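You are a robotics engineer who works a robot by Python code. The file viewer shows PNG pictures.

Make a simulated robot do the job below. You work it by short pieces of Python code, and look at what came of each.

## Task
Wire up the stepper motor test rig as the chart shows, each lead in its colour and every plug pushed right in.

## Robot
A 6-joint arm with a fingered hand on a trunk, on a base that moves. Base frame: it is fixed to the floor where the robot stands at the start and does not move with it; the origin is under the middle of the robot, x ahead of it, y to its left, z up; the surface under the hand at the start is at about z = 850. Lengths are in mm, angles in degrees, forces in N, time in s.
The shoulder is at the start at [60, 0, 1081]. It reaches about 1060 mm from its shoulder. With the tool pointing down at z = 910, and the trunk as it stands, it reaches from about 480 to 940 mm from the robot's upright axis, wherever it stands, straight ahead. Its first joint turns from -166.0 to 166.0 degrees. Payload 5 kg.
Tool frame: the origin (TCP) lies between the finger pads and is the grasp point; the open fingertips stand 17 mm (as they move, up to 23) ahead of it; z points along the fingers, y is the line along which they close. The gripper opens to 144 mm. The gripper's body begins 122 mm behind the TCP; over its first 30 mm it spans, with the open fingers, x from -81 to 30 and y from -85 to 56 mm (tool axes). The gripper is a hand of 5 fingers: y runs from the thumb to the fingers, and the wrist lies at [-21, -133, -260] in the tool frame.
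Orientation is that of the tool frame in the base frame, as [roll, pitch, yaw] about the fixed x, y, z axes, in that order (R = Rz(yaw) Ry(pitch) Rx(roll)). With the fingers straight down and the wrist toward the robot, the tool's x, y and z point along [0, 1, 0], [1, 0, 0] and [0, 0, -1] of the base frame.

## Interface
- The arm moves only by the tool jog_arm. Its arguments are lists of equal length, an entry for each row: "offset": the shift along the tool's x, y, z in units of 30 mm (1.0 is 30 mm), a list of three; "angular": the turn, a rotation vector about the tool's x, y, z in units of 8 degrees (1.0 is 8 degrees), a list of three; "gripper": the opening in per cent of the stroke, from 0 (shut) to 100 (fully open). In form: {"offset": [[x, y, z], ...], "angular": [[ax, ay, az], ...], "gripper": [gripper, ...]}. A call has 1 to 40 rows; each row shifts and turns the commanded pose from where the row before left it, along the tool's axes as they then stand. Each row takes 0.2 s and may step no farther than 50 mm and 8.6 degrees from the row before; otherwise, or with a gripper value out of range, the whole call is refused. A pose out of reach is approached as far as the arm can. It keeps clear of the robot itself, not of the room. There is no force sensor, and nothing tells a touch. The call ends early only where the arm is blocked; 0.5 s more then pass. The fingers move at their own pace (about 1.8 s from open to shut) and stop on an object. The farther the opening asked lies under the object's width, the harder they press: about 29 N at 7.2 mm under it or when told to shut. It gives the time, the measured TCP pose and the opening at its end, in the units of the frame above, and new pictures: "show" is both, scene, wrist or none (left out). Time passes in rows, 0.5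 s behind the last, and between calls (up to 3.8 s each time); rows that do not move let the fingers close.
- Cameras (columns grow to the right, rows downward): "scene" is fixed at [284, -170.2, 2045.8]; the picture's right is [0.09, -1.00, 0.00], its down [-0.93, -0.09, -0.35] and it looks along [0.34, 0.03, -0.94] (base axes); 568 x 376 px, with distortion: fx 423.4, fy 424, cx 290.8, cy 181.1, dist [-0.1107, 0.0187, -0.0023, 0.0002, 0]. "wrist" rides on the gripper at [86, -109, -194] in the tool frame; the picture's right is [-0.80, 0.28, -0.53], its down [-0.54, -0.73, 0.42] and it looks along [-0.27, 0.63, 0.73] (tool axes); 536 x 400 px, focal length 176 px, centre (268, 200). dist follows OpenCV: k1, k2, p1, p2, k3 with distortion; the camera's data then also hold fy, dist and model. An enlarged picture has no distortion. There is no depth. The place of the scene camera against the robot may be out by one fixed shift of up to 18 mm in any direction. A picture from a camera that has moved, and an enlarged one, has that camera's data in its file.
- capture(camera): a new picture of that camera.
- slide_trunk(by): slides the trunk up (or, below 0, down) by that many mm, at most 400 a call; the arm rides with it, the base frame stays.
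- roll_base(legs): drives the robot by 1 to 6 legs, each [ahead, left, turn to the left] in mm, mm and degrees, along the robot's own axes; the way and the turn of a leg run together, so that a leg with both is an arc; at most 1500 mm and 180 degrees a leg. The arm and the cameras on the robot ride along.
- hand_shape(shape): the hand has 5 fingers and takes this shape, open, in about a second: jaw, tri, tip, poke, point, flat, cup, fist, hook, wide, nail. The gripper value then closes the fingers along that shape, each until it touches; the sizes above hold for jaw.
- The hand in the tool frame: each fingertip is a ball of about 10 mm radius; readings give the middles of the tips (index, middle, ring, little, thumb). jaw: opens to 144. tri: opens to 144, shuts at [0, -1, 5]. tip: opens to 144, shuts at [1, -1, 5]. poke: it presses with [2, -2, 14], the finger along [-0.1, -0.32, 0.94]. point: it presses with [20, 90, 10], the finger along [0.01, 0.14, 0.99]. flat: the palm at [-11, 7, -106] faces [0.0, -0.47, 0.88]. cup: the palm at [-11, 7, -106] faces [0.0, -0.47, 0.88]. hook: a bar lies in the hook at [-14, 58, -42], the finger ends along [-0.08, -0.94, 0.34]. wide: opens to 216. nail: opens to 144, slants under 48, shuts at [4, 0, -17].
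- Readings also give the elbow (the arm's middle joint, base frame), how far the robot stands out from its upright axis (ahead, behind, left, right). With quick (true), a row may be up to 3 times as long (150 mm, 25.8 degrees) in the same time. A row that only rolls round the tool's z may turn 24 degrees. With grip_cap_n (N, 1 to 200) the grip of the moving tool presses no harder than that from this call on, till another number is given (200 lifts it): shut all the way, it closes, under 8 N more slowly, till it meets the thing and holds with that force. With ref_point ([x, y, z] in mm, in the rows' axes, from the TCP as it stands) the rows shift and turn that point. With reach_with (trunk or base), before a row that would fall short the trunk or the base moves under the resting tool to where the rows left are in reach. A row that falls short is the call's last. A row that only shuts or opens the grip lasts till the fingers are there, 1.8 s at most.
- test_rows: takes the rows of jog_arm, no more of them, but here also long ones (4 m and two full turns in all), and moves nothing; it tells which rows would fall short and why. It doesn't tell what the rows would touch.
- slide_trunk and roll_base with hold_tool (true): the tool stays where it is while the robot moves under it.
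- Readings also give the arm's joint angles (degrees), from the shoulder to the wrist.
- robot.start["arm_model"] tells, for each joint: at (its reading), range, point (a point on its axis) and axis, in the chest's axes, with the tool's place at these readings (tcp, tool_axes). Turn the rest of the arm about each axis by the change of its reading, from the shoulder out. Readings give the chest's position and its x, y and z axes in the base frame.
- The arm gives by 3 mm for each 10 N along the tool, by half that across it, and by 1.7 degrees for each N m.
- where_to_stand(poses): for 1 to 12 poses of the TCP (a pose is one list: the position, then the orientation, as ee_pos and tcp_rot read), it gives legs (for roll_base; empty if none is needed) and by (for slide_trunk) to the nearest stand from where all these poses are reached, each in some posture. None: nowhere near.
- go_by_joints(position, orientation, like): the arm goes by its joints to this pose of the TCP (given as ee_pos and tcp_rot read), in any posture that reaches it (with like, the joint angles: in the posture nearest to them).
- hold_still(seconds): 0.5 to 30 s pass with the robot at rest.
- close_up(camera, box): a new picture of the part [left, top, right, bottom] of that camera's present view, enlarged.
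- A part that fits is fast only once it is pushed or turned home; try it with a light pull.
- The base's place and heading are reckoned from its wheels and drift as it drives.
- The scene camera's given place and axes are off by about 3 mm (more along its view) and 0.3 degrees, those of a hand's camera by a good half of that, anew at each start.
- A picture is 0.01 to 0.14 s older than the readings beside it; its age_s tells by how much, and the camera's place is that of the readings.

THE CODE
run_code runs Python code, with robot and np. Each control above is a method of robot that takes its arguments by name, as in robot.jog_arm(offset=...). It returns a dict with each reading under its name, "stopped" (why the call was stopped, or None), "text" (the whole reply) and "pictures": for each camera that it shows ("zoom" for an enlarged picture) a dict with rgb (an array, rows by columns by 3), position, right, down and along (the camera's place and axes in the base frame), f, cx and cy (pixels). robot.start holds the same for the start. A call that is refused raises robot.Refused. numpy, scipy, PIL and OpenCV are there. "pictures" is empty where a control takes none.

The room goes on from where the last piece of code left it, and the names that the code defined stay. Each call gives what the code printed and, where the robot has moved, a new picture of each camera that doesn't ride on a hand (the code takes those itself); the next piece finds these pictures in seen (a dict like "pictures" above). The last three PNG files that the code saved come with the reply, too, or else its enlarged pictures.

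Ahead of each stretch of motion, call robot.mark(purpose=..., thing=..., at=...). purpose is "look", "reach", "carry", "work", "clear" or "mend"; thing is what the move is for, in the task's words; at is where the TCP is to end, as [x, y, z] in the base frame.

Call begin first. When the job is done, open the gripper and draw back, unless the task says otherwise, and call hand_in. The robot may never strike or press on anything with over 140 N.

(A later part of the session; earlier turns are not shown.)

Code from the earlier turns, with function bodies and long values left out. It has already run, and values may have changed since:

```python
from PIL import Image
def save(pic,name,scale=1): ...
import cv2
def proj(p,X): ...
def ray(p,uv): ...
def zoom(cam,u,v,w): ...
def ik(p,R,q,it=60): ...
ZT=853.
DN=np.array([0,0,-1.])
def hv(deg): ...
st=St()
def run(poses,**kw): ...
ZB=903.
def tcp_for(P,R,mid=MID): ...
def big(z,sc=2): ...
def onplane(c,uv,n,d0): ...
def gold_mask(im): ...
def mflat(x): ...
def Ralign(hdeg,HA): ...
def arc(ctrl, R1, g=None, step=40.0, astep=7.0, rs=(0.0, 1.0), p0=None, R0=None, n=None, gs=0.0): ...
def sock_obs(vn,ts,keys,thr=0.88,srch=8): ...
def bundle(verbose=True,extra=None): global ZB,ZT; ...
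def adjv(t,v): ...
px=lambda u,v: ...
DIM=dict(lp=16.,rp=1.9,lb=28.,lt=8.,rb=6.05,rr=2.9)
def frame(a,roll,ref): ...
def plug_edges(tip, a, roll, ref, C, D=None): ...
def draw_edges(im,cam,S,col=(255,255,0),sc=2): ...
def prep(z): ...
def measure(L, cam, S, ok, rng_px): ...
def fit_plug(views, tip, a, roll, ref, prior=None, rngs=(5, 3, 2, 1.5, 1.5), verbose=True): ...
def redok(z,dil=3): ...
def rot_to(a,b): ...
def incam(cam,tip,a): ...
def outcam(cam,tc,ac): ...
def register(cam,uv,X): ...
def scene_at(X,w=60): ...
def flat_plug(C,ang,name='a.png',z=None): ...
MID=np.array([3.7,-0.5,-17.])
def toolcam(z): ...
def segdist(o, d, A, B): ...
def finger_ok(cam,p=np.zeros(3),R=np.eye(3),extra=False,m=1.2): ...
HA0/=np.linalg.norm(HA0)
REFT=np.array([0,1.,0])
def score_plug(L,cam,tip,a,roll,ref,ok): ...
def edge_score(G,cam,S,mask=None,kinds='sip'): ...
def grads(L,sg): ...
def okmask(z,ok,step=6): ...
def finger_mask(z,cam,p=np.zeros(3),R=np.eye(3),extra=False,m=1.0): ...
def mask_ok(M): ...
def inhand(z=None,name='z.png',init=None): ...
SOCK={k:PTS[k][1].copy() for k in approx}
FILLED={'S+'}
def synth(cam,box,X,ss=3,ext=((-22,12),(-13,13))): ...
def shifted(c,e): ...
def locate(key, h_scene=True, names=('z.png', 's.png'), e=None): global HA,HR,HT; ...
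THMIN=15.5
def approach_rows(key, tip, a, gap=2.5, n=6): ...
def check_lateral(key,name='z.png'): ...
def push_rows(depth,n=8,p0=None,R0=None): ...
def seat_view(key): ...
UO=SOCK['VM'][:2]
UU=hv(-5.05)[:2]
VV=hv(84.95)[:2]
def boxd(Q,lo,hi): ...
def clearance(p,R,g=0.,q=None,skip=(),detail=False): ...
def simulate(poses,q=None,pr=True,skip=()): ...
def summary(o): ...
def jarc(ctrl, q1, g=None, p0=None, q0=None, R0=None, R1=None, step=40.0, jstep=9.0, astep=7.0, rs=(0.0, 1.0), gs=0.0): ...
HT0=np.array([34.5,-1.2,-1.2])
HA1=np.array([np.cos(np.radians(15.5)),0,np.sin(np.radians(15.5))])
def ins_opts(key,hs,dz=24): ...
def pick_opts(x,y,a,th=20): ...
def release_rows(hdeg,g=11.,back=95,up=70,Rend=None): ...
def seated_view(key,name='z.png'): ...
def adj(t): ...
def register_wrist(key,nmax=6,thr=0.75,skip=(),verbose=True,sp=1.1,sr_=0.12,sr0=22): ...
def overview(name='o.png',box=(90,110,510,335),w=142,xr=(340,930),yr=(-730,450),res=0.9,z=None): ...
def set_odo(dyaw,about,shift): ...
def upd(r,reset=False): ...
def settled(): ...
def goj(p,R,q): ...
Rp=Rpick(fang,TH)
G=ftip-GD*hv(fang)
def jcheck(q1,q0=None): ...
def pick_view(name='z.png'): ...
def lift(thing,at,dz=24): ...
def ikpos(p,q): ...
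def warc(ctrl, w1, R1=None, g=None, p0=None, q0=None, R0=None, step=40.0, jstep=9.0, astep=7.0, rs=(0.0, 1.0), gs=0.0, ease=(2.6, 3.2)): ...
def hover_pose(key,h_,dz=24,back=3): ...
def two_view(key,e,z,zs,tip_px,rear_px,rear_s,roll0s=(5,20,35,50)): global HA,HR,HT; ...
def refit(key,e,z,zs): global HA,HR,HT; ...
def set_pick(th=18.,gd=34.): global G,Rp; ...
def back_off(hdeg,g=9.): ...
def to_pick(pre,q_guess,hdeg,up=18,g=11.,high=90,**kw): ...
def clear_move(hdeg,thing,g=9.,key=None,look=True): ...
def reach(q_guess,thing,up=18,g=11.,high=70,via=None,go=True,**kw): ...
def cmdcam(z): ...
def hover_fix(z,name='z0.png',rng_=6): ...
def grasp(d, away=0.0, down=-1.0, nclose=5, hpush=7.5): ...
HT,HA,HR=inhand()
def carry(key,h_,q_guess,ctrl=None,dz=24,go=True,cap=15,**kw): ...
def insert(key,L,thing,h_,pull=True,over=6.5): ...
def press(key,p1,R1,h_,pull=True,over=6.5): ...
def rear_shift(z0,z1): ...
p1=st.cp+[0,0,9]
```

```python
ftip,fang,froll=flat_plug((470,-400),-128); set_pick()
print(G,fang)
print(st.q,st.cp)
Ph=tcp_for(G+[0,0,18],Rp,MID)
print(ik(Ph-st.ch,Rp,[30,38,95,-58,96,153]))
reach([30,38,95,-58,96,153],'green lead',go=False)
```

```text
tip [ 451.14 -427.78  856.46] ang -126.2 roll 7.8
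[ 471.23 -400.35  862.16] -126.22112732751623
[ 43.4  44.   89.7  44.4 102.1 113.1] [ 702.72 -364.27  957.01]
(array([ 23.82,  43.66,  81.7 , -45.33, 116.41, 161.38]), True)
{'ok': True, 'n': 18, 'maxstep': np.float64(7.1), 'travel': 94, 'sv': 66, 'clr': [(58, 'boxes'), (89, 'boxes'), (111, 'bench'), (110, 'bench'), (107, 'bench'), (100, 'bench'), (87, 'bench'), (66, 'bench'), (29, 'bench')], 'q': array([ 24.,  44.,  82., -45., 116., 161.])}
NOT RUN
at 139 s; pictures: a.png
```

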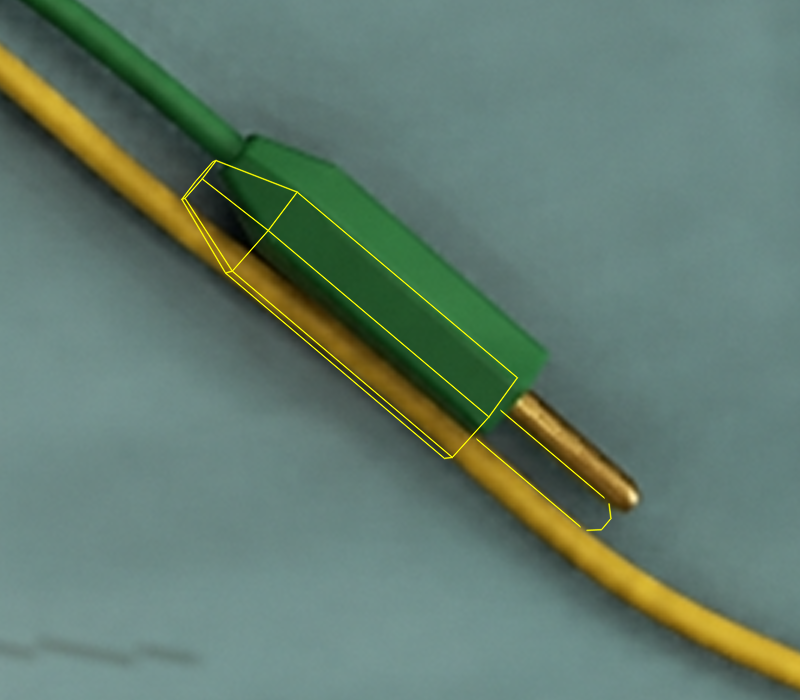

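```python
def refit_flat(tip0,ang,name='a.png',rngs=(2,1.5,1.5)):
    a=hv(ang); tip0=np.array([tip0[0],tip0[1],ZT+5.3]); z=scene_at(tip0-34.5*a,60); cam=adj(z); L=prep(z); best=None
    pr=lambda t,a:np.array([(t[2]-ZT-5.3)/0.1,a[2]/0.003])
    for r0 in (0,30):
      for da in (-1.2,0,1.2):
        t2,a2,r2=fit_plug([(L,cam,lambda P,k:True,1)],tip0+da*a,a,r0,-DN,prior=pr,rngs=rngs,verbose=False)
        sc=sum(m[3]*np.exp(-((proj(cam,m[0])-m[1])@m[2])**2) for m in measure(L,cam,plug_edges(t2,a2,r2,-DN,cam['position']),lambda P,k:True,1.5))
        if best is None or sc>best[0]: best=(sc,t2,a2,r2)
    _,tip,a,r2=best
    im=big(z,3); draw_edges(im,cam,plug_edges(tip,a,r2,-DN,cam['position']),sc=3); u,v=proj(cam,tip-26*a)*3
    u0,v0=int(max(u-400,0)),int(max(v-350,0)); Image.fromarray(im[v0:v0+700,u0:u0+800]).save(name)
    ang=np.degrees(np.arctan2(a[1],a[0])); print('tip',tip,'ang',round(ang,1),'roll',round(r2%60,1))
    return tip,ang,r2
ftip,fang,froll=refit_flat(ftip+np.array([3.2,-3.2,0]),-126.2); set_pick(); print(G,Rp[:,1])
```

```text
tip [ 453.06 -431.16  856.46] ang -127.5 roll 1.0
[ 473.77 -404.19  862.16] [-0.79  0.61  0.  ]
at 139 s; pictures: a.png
```

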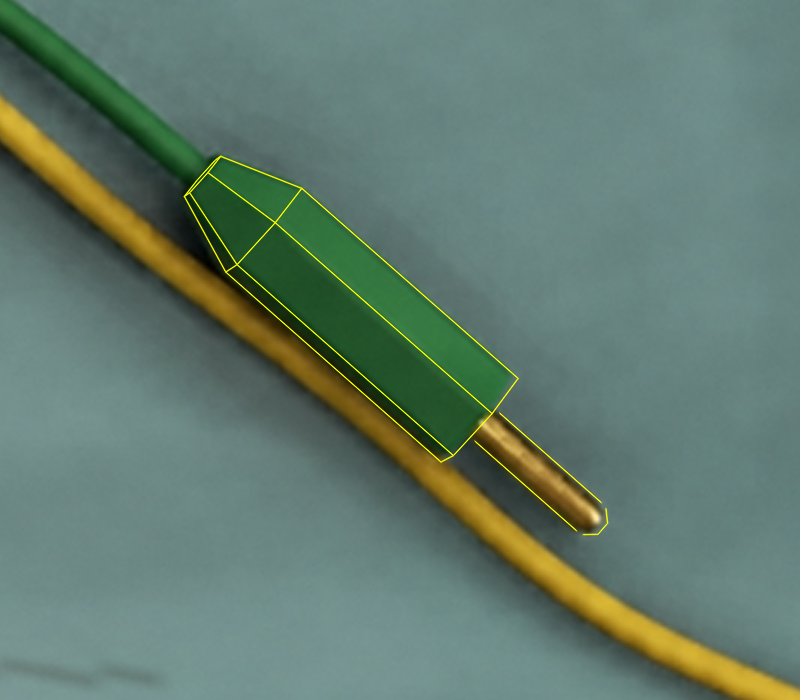

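```python
z=reach([24,44,82,-45,116,161],'green lead')
d=hover_fix(z)
```

```text
{'ok': True, 'n': 18, 'maxstep': np.float64(7.1), 'travel': 94, 'sv': 65, 'clr': [(58, 'boxes'), (88, 'boxes'), (111, 'bench'), (110, 'bench'), (107, 'bench'), (100, 'bench'), (87, 'bench'), (66, 'bench'), (29, 'bench')], 'q': array([ 24.,  44.,  80., -45., 117., 161.])}
t 143.1 stop None pos [ 473.28 -404.36  864.1 ] err [0.96 0.91 1.26] rot err [ 0.25  0.17 -0.18] w 15.4 tips [3.9, 17.7, -14.1] [3.0, -19.8, -17.8] q [ 24.7  44.3  80.4 -45.5 117.6 161.2] chest 1079.8
plug seen off by [ 0.99 -1.41  0.  ]
at 143 s; pictures: scene, z.png, z0.png
```

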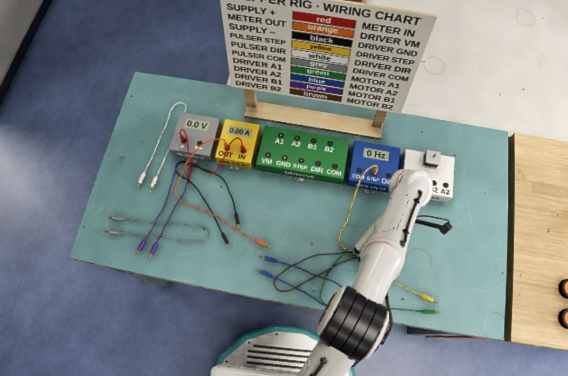

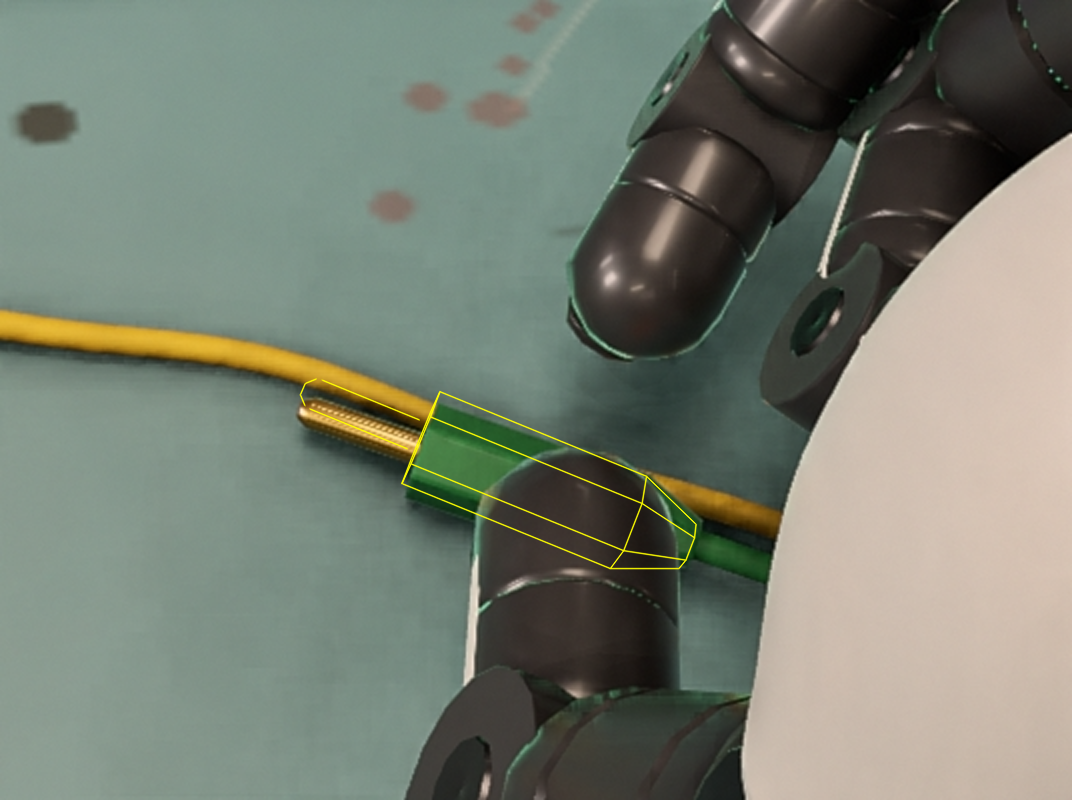

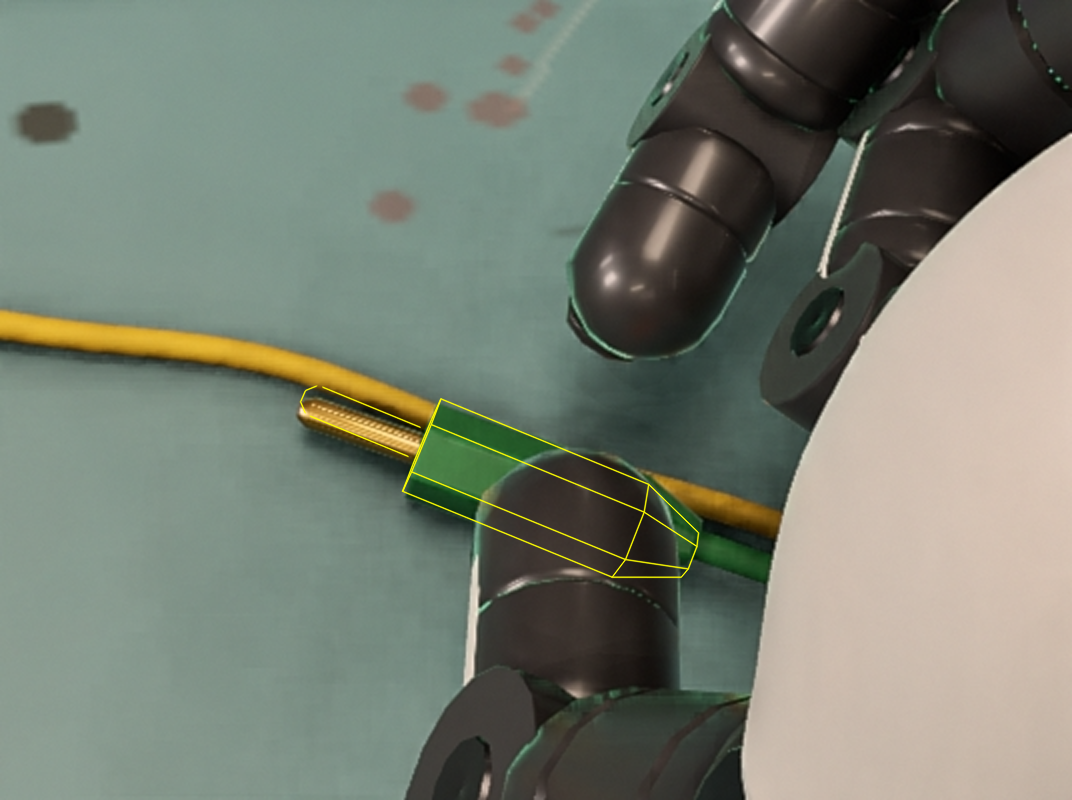

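```python
d=d+np.array([1.0,-0.8,0])
grasp(d,away=-16)
```

```text
t 146.8 stop None pos [ 487.52 -417.61  844.9 ] err [-1.62  1.25  1.06] rot err [ 0.25  0.17 -0.08] w 6.1 tips [4.5, 13.1, -17.0] [2.8, -12.9, -18.0] q [ 25.2  48.9  75.3 -46.3 118.5 160.2] chest 1079.8
at 147 s; pictures: scene, z1.png
```

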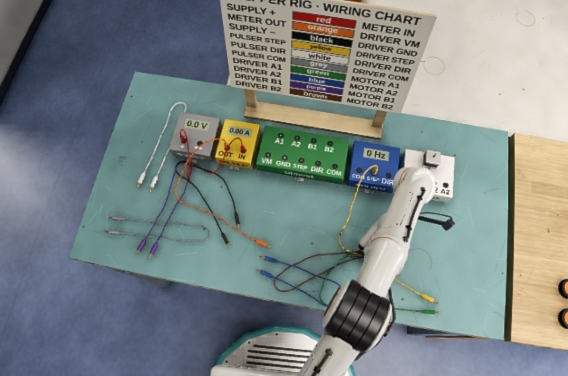

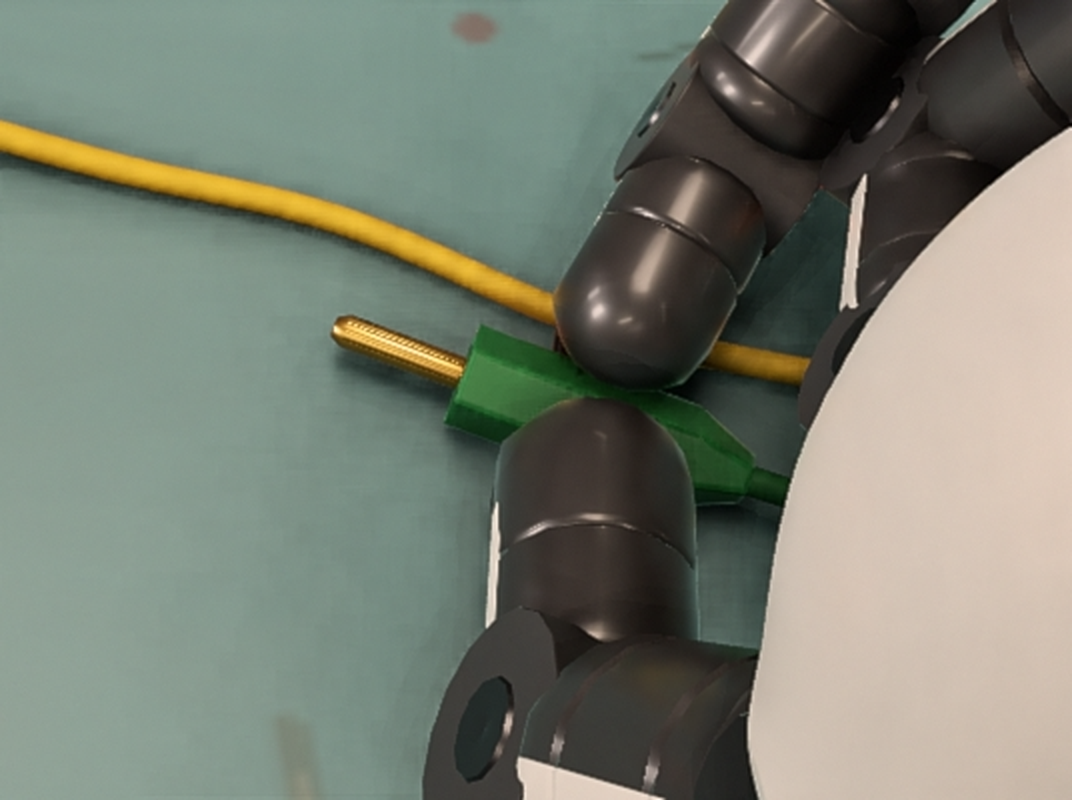

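```python
Pi,Ri=hover_pose('A1',0)
lift('green lead',Pi); HT,HA,HR=inhand()
ins_opts('A1',[-20,-10,0,10,15])
print(HT0,HA1,HA0,THMIN)
```

```text
t 147.8 stop None pos [ 485.32 -418.62  869.5 ] err [-3.81  0.24  1.66] rot err [ 0.27  0.03 -0.05] w 5.8 tips [5.6, 11.8, -15.7] [2.8, -12.9, -18.0] q [ 25.3  46.7  75.4 -47.9 121.3 158.2] chest 1079.8
in hand: score 2157 tip [33.39  0.08  0.37] a [0.949, -0.02, 0.315] theta 18.4 roll 34.1 grip at 30.3
A1 -20 [[-4, 35, 106, -9, -48, -54], [-4, 35, 106, 146, 48, 101]] {'bench': (np.float64(16.1), 24), 'boxes': (np.float64(5.6), 6), 'MIN': (np.float64(14.2), 11)}
A1 -10 [[1, 37, 104, -29, -53, -41], [1, 37, 104, 124, 53, 112]] {'bench': (np.float64(16.1), 24), 'boxes': (np.float64(5.6), 6)}
A1 0 [[6, 39, 100, 104, 60, 119], [6, 39, 100, -44, -60, -28]] {'bench': (np.float64(16.1), 24), 'boxes': (np.float64(5.6), 6)}
A1 10 [[9, 43, 93, 86, 69, 124], [9, 43, 93, -56, -69, -18]] {'bench': (np.float64(16.1), 24), 'boxes': (np.float64(5.6), 6)}
A1 15 [[11, 45, 88, 79, 74, 126], [11, 45, 88, -60, -74, -13]] {'bench': (np.float64(16.1), 24), 'boxes': (np.float64(5.6), 6)}
[34.5 -1.2 -1.2] [0.96 0.   0.27] [0.96 0.03 0.28] 15.5
at 148 s; pictures: scene, z.png
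```

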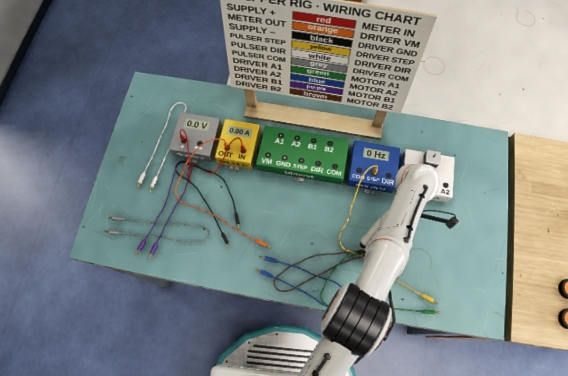

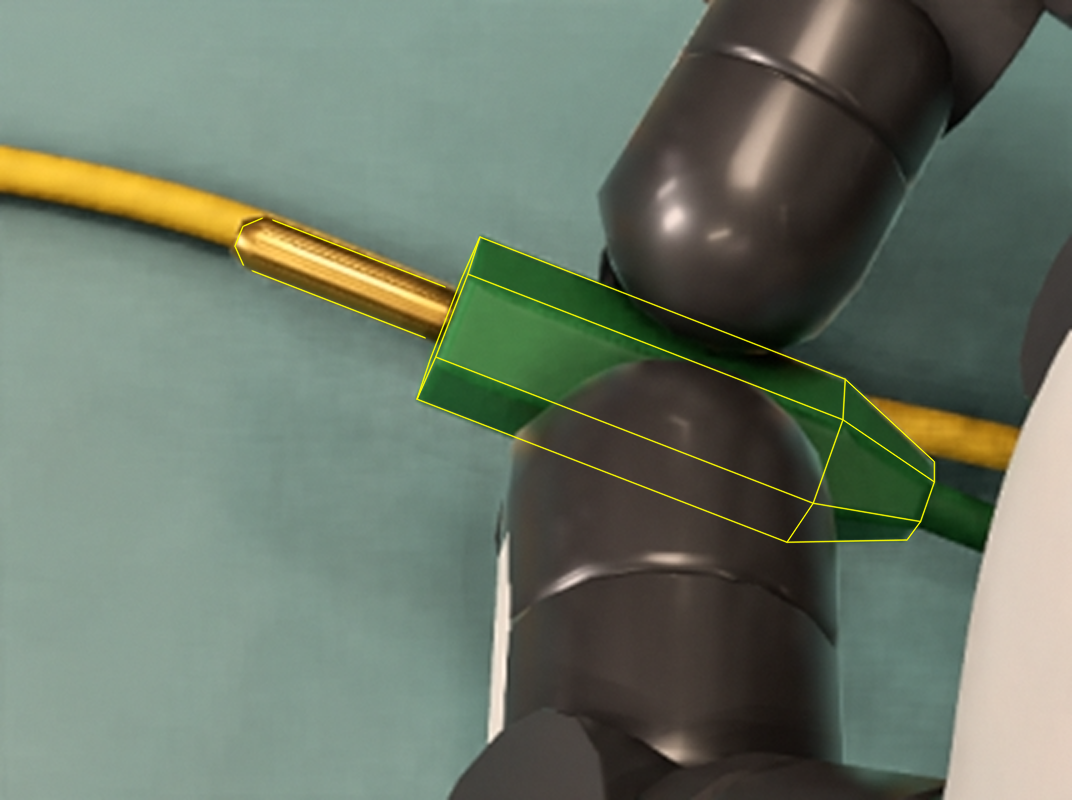

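```python
Pi,Ri=hover_pose('A1',0); print(Pi)
apex=np.array([835,0,1165.]); qa,ok=ik(apex-st.ch,Ri,[6,39,100,104,60,119]); print(qa,ok)
ps=warc([[540,-380,1010],[690,-130,1130],apex],qa,R1=Ri,rs=(0.03,1.0))
o=simulate(ps,pr=False); print(summary(o))
if ok and all(x[1] for x in o) and min(x[4][0] for x in o)>8 and min(x[3] for x in o)>12:
    run(ps,grip_cap_n=15); overview()
```

```text
[853.97 -68.94 956.9 ]
[ -0.97  17.94  97.37  89.41  43.18 157.31] True
{'ok': True, 'n': 22, 'maxstep': np.float64(8.2), 'travel': 140, 'sv': 50, 'clr': [(35, 'bench'), (85, 'bench'), (125, 'bench'), (155, 'bench'), (178, 'PSTEP'), (189, 'boxes'), (195, 'boxes'), (205, 'boxes'), (219, 'MIN'), (189, 'chart'), (156, 'chart')], 'q': array([ -1.,  18.,  97.,  89.,  43., 157.])}
t 153.1 stop None pos [ 836.39    4.59 1162.1 ] err [ 1.39  4.59 -2.9 ] rot err [-0.    0.28  0.  ] w 3.5 tips [5.6, 11.8, -15.7] [3.9, -12.0, -17.7] q [ -1.1  18.   97.4  89.6  42.8 157.5] chest 1080.7
at 153 s; pictures: scene, o.png
```

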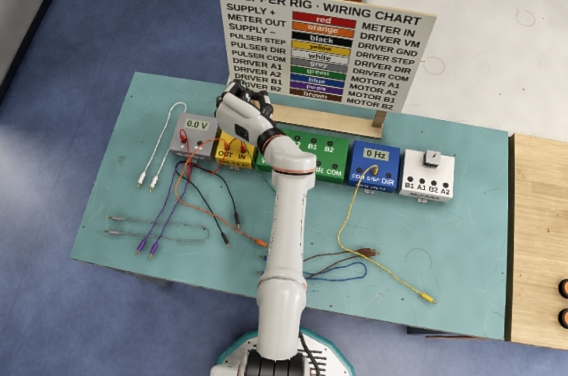

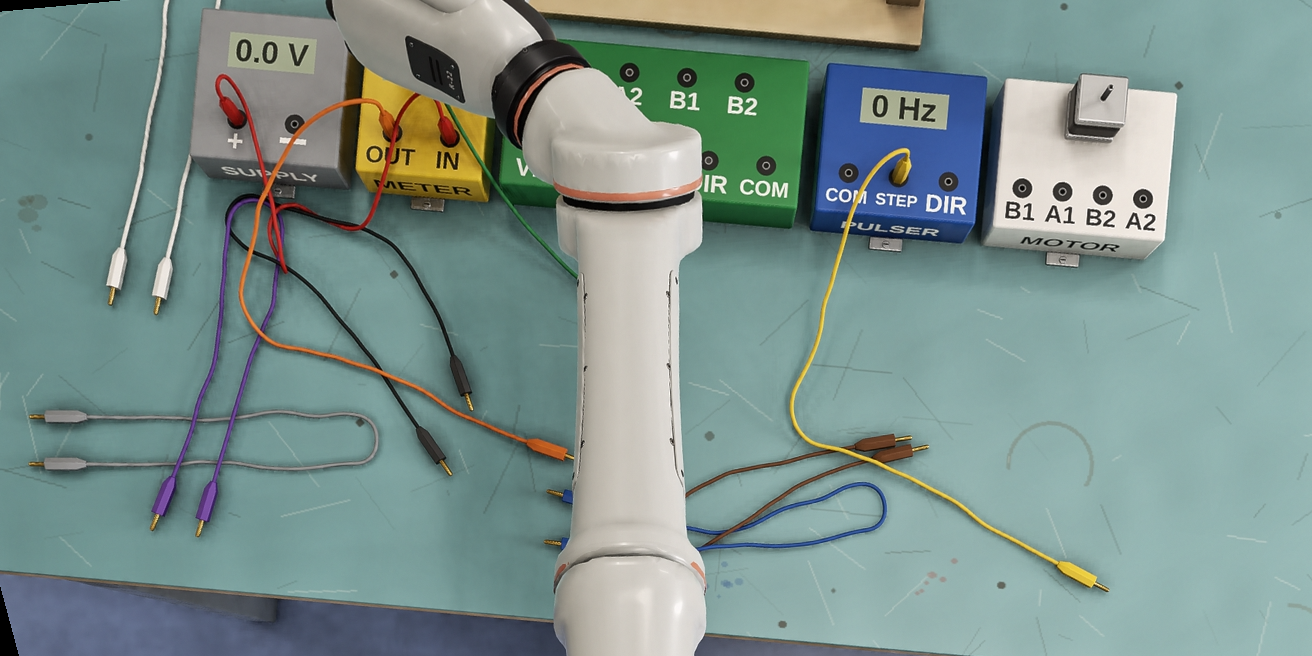

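```python
HT,HA,HR=inhand(name=None)
if carry('A1',0,[6,39,100,104,60,119],ctrl=lambda Pi,h:[[838,-35,1120],Pi-h*12+[0,0,70]],rs=(0,1)):
    LW,LB=locate('A1')
```

```text
in hand: score 2206 tip [34.55  0.11 -1.31] a [0.964, -0.011, 0.265] theta 15.3 roll 33.0 grip at 31.0
{'ok': True, 'n': 9, 'maxstep': np.float64(6.7), 'travel': 39, 'sv': 51, 'clr': [(146, 'chart'), (132, 'chart'), (112, 'MIN'), (64, 'MIN'), (47, 'boxes')], 'q': array([  6.,  39., 100., 103.,  61., 119.])}
pin low point 925 seated: {'bench': (np.float64(14.9), 24), 'boxes': (np.float64(5.5), 1)} [  6.  44.  99. 105.  63. 114.]
t 155.4 stop None pos [854.53 -69.96 957.4 ] err [ 0.25 -1.25 -0.64] rot err [-0.15  0.19 -0.08] w 3.1 tips [5.6, 11.8, -15.7] [2.9, -12.1, -17.8] q [  6.5  38.7 100.4 103.6  60.8 119. ] chest 1080.7
register [('A1', 0.94), ('A2', 0.93), ('GND', 0.86), ('VM', 0.9), ('B1', 0.95), ('STEP', 0.92)] e [-0.36 -0.24  0.44 -0.07  0.02  0.06] sd [0.21 0.26 0.24] max res 0.11
in hand: score 2514 tip [34.04  0.43 -0.74] a [0.96, 0.005, 0.28] theta 16.3 roll 31.9 grip at 30.7
wrist only: tip-socket [-2.25 -0.79 25.4 ] axis [0.012, 0.017, -1.0]
scene: depth shift 1.0 score 166 median 90
both: tip-socket [-1.57 -0.43 25.52] axis [0.016, 0.018, -1.0] tool [33.74  0.79 -0.12]
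true tool - commanded [ 0.11 -1.14  1.03] [ 0.04  0.08 -0.12]
at 155 s; pictures: scene, w.png, z.png, s.png
```

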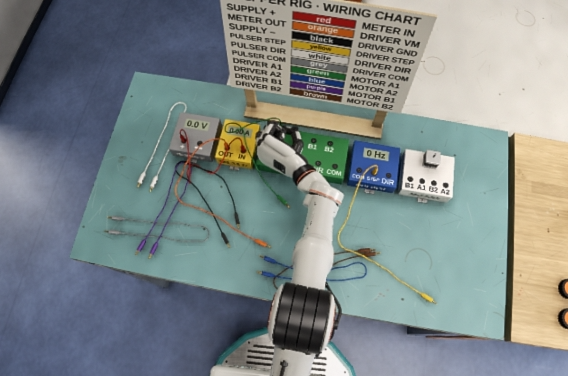

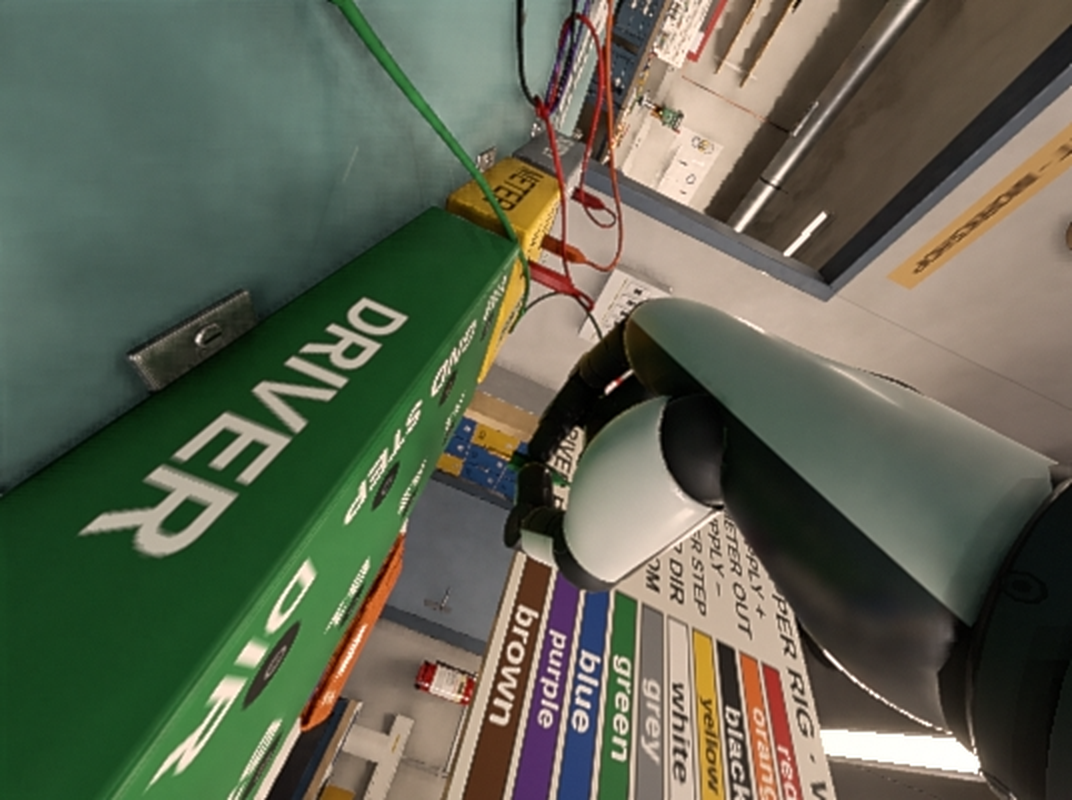

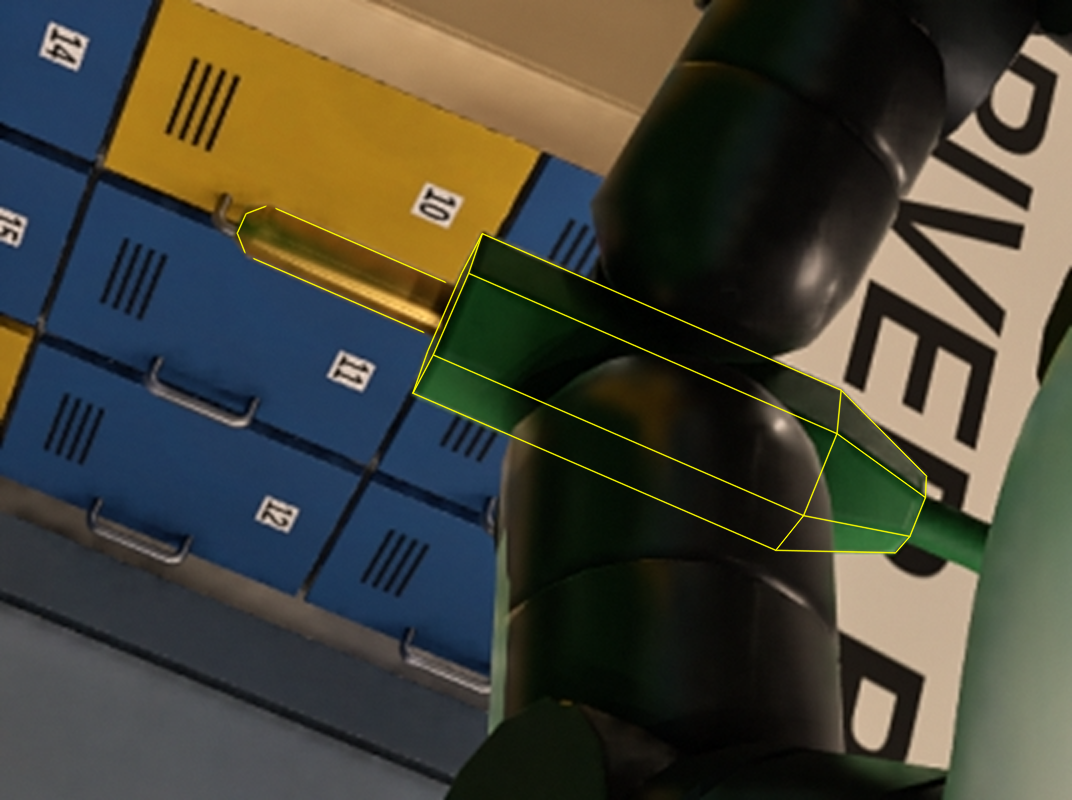

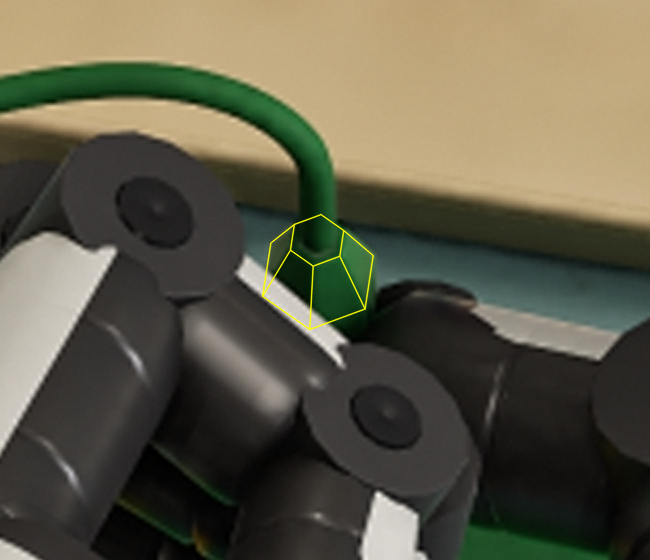

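```python
LM=((LW[0]+LB[0])/2,(LW[1]+LB[1])/2)
st.cp0z=st.cp[2]; ok=insert('A1',LM,'green lead',0); print(ok)
```

```text
t 157.9 stop None pos [856.12 -68.45 926.4 ] err [-0.53 -0.92  0.44] rot err [-0.3  -0.23 -0.32] w 3.1 tips [5.6, 11.8, -15.7] [2.9, -12.1, -17.8] q [  6.2  42.   99.4 104.9  60.8 116.3] chest 1080.7
settled [857.25 -68.09 927.9 ] err [ 0.59 -0.56  1.95] rot err [-0.09 -0.25 -0.03]
hand lag 0.2 plug shift 0.5 -0.25 -> pin in by 5.8
t 159.2 stop None pos [857.13 -70.65 915.9 ] err [ 1.38 -3.12  5.94] rot err [ 0.2  -0.32 -0.29] w 1.7 tips [4.6, 12.2, -14.9] [0.8, -10.8, -17.4] q [  6.2  43.4  99.  105.4  61.7 114.8] chest 1080.8
t 160.5 stop None pos [854.73 -69.56 917.8 ] err [-1.33 -2.03 -0.66] rot err [-0.28 -0.03 -0.32] w 1.1 tips [4.6, 12.2, -14.9] [3.9, -11.9, -17.2] q [  6.2  42.8  99.5 105.2  61.3 115.2] chest 1080.6
True
at 160 s; pictures: scene, z2.png, s.png, z.png
```

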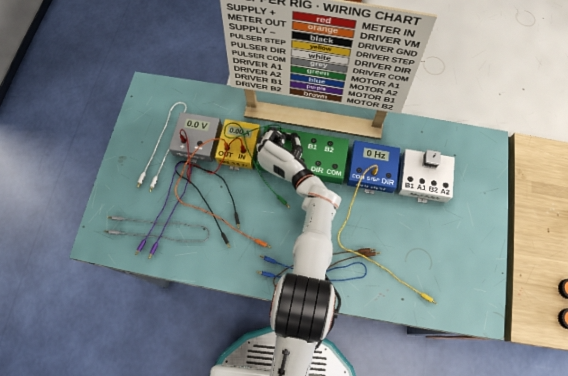

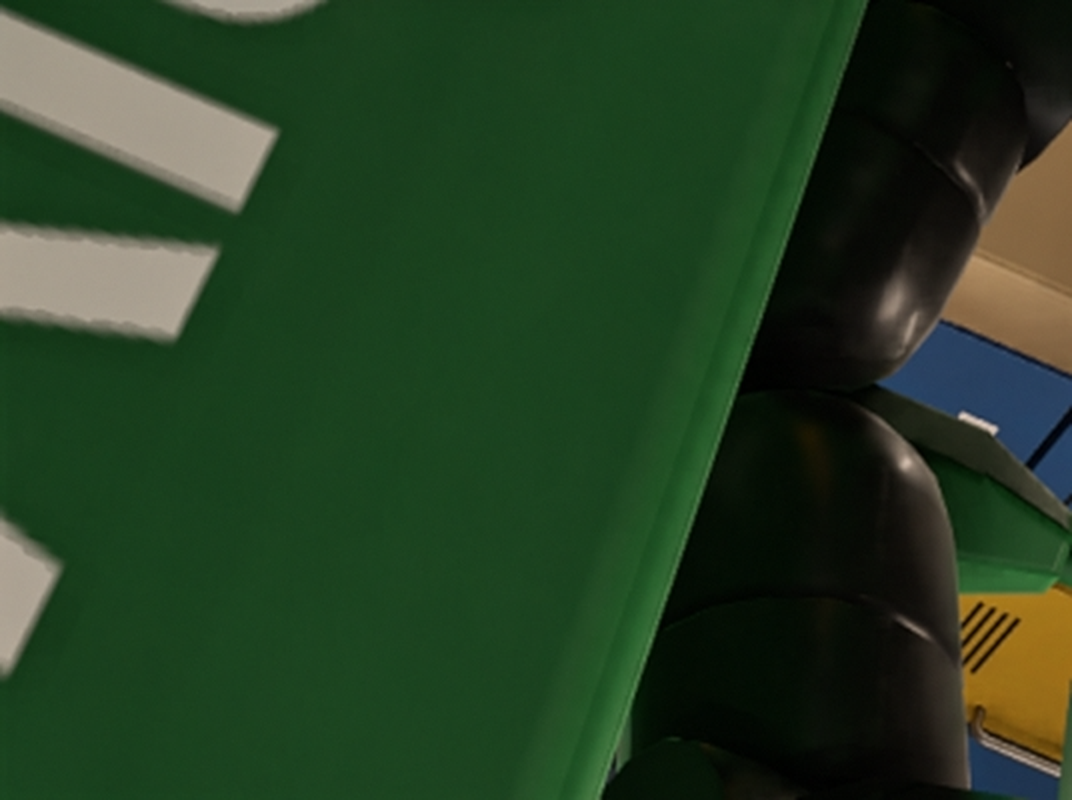

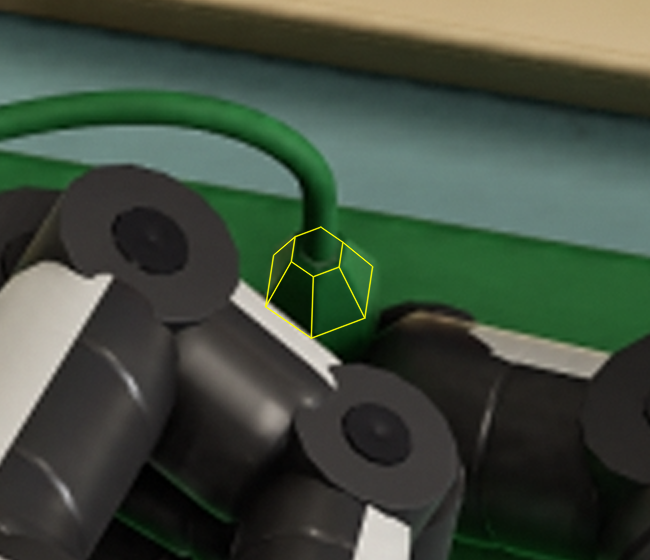

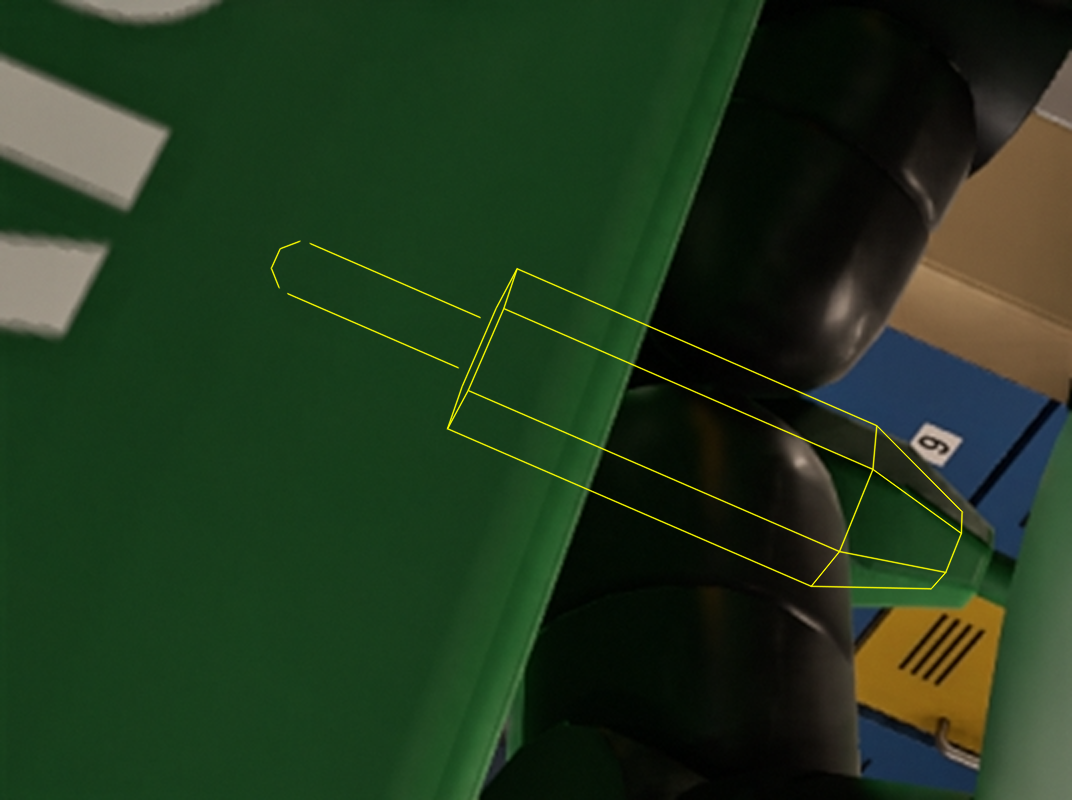

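```python
settled()
```

```text
settled [855.4  -67.97 918.19] err [-0.66 -0.44 -0.26] rot err [-0.05 -0.09 -0.02]
at 160 s; pictures: none, as the robot has not moved
```

```python
def depth_check(key,name='z.png',e=None):
    X=SOCK[key]; z=zoom('wrist',262,234,60); c=adj(z); c=shifted(c,e) if e is not None else c
    im=big(z); ed=plug_edges(X+[0,0,-16],DN,HR,st.cR@REFT,c['position'])
    ed+=[(np.r_[UO+UU*-35+VV*v,ZB],np.r_[UO+UU*-35+VV*(v+20),ZB],'s') for v in np.arange(-540,290,20)]
    ed=[s for s in ed if (s[0]-c['position'])@c['along']>30 and (s[1]-c['position'])@c['along']>30]
    draw_edges(im,c,ed); Image.fromarray(im).save(name); print('camera',c['position'],'px/mm at plug',2*c['f']/((X-c['position'])@c['along']))
    return z,c
z,c=depth_check('A1',e=np.array([-0.36,-0.24,0.44,-0.07,0.02,0.06])); print(DIM,UO,UU,VV)
```

```text
camera [ 647.41 -174.8   891.51] px/mm at plug 14.101028306886223
{'lp': 16.0, 'rp': 1.9, 'lb': 28.0, 'lt': 8.0, 'rb': 6.05, 'rr': 2.9} [779.41 -37.23] [ 1.   -0.09] [0.09 1.  ]
at 160 s; pictures: z.png
```

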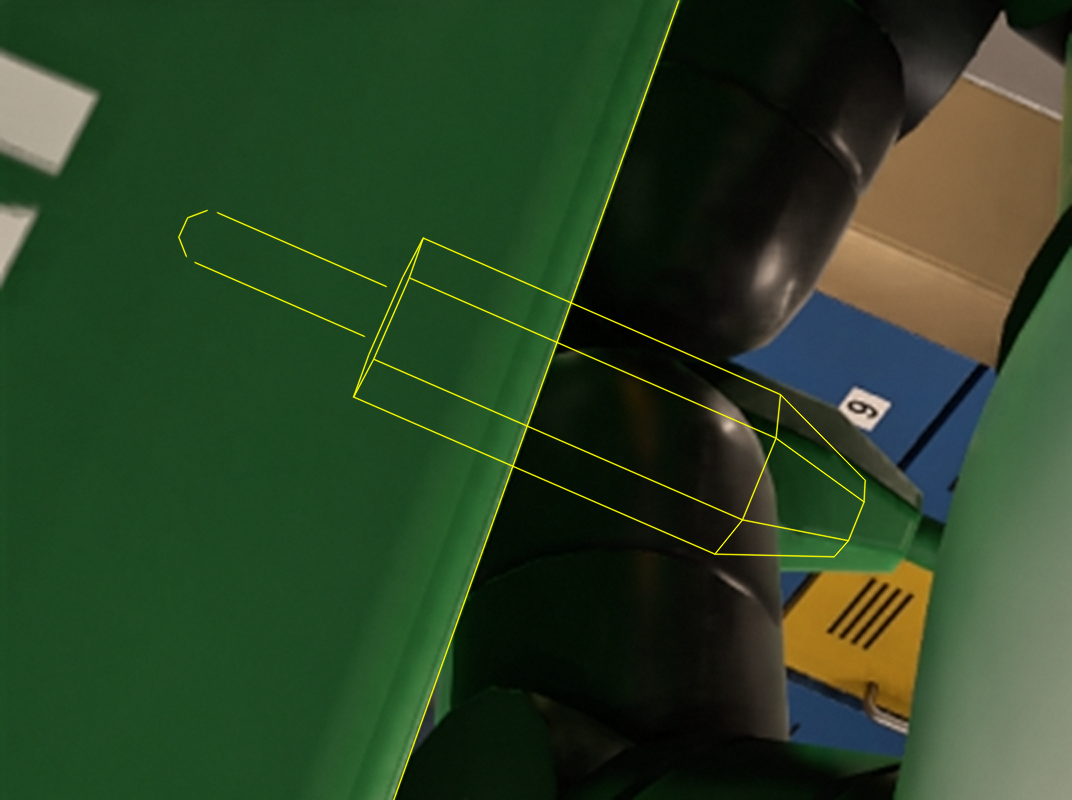

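```python
e=np.array([-0.36,-0.24,0.44,-0.07,0.02,0.06])
w=robot.capture(camera='wrist')['pictures']['wrist']; save(w,'w.png',2)
uv=proj(adj(w),SOCK['MIN']+[0,10,20]); print(uv)
z=zoom('wrist',*uv,70); c=shifted(adj(z),e); im=big(z)
for k in ('MIN','MOUT','S+'):
    draw_edges(im,c,plug_edges(SOCK[k]+[0,0,-16],DN,HR,st.cR@REFT,c['position']))
Image.fromarray(im).save('z.png')
```

```text
[304.88 149.09]
at 160 s; pictures: w.png, z.png
```

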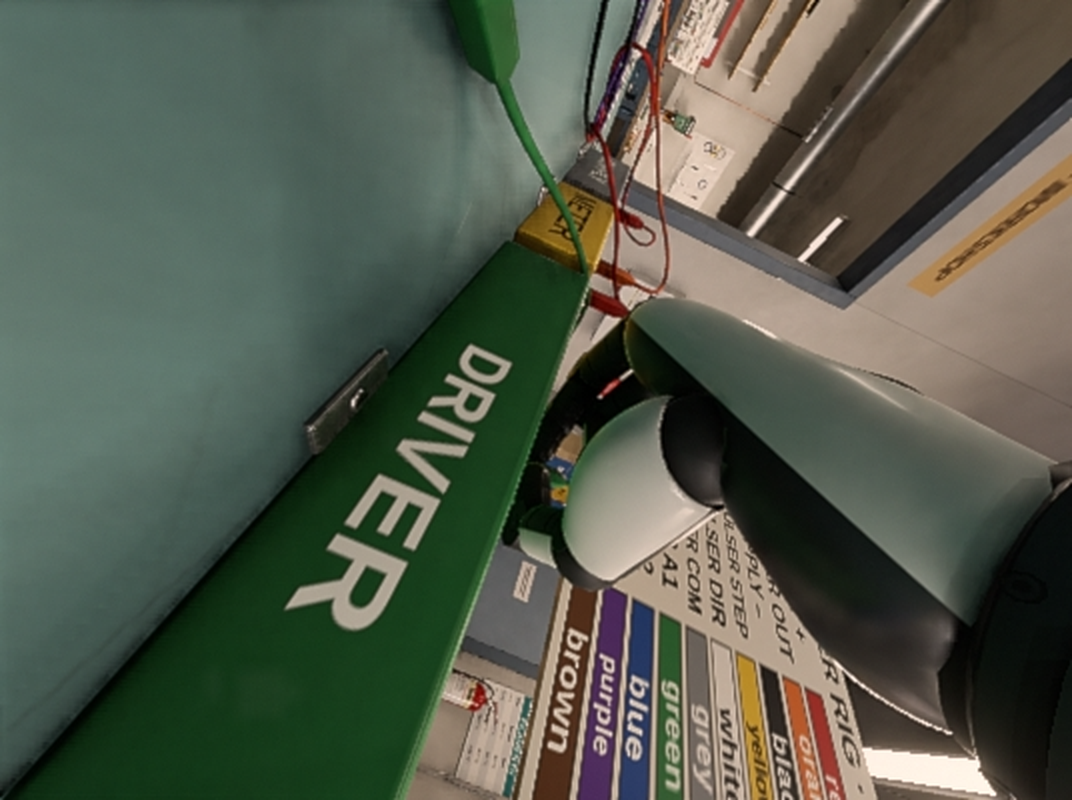

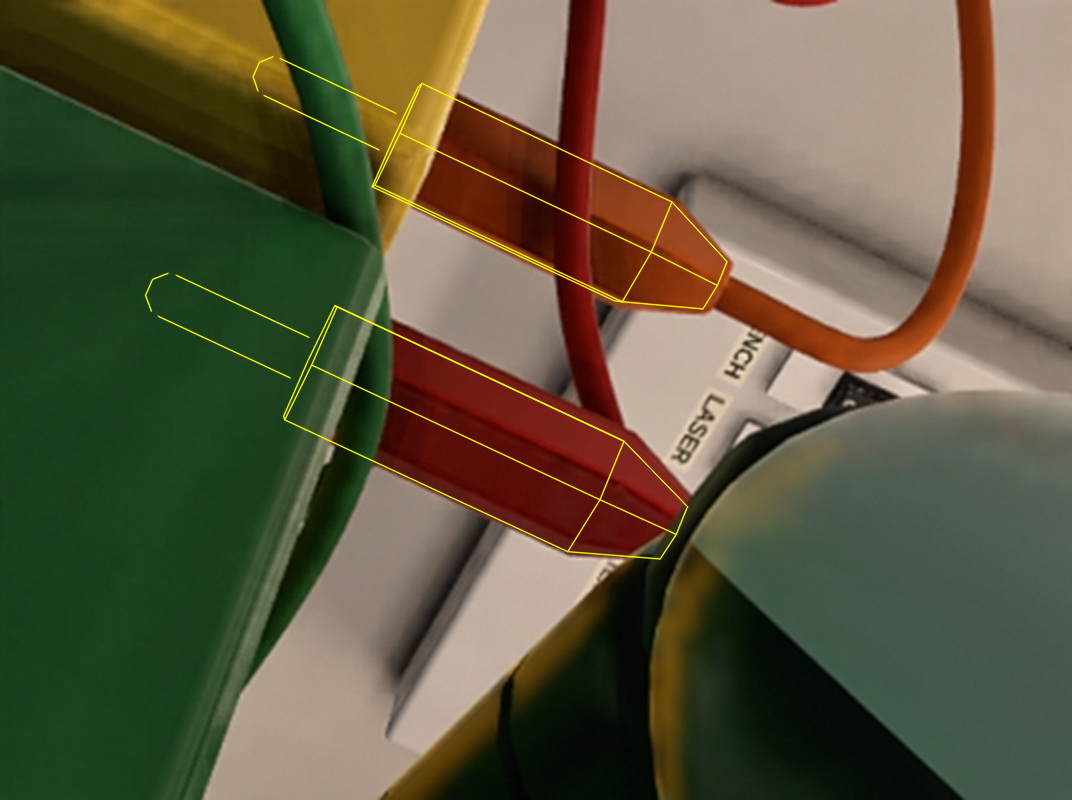

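```python
robot.mark(purpose='mend',thing='green lead',at=(st.cp+[0,0,-4]).tolist())
p=st.cp.copy(); R=st.cR.copy(); p2=p+[0.3,0,8.]
run([(p,R,7.),(p+[0,0,3],R,7.),(p2,R,7.),(p2,R,7.)]+[(p2,R,0.)]*4,grip_cap_n=8)
settled(); z,c=depth_check('A1',e=e)
```

```text
t 164.0 stop None pos [855.23 -69.36 926.5 ] err [-1.13 -1.83  0.04] rot err [-0.28 -0.03 -0.32] w 3.5 tips [4.6, 12.2, -14.9] [3.1, -13.2, -18.1] q [  6.1  41.9  99.5 104.9  60.7 116.3] chest 1080.7
settled [856.03 -67.84 927.42] err [-0.33 -0.31  0.96] rot err [-0.14 -0.25 -0.02]
camera [ 648.11 -174.7   900.31] px/mm at plug 14.168377886548628
at 164 s; pictures: scene, z.png
```

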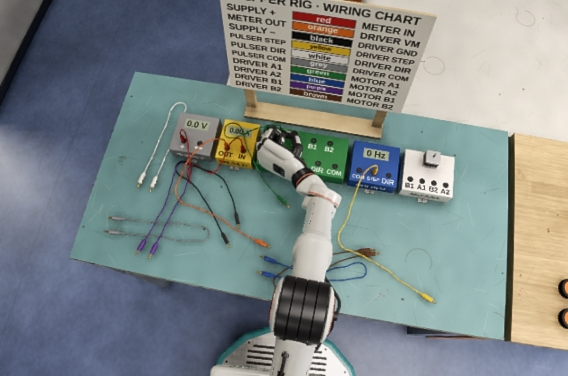

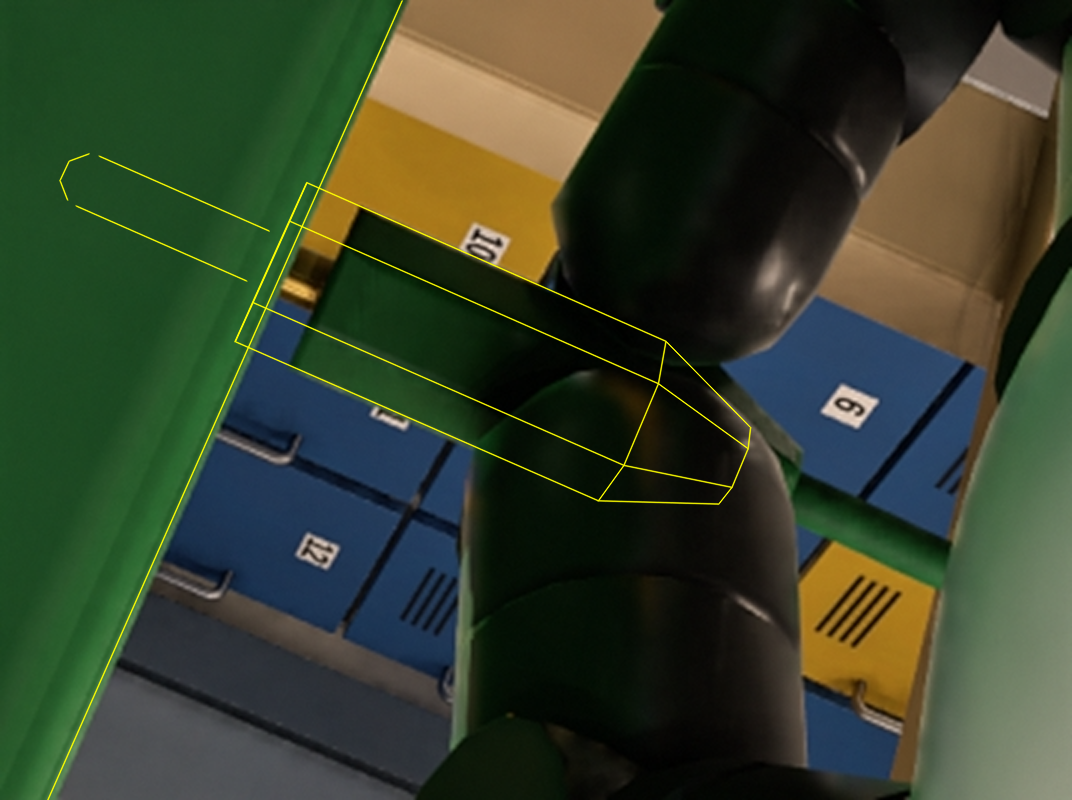

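```python
robot.mark(purpose='work',thing='green lead',at=(st.cp+[0,0,-4]).tolist())
p=st.cp.copy()
run([(p,R,0.)]+[(p+[-0.08*k,0,-k],R,0.) for k in (2,4,6,7.5,7.5)],grip_cap_n=200)
settled(); z,c=depth_check('A1',e=e)
```

```text
t 165.6 stop None pos [856.82 -67.65 922.8 ] err [ 1.07 -0.12  3.84] rot err [-0.02 -0.32 -0.16] w 0.0 tips [5.0, 10.6, -14.4] [2.3, -12.4, -16.6] q [  6.1  42.5  99.3 105.2  61.2 115.6] chest 1081.1
settled [856.2  -67.11 922.77] err [0.44 0.42 3.82] rot err [ 0.04 -0.39 -0.04]
camera [ 648.31 -173.8   894.82] px/mm at plug 14.196677074232403
at 166 s; pictures: scene, z.png
```

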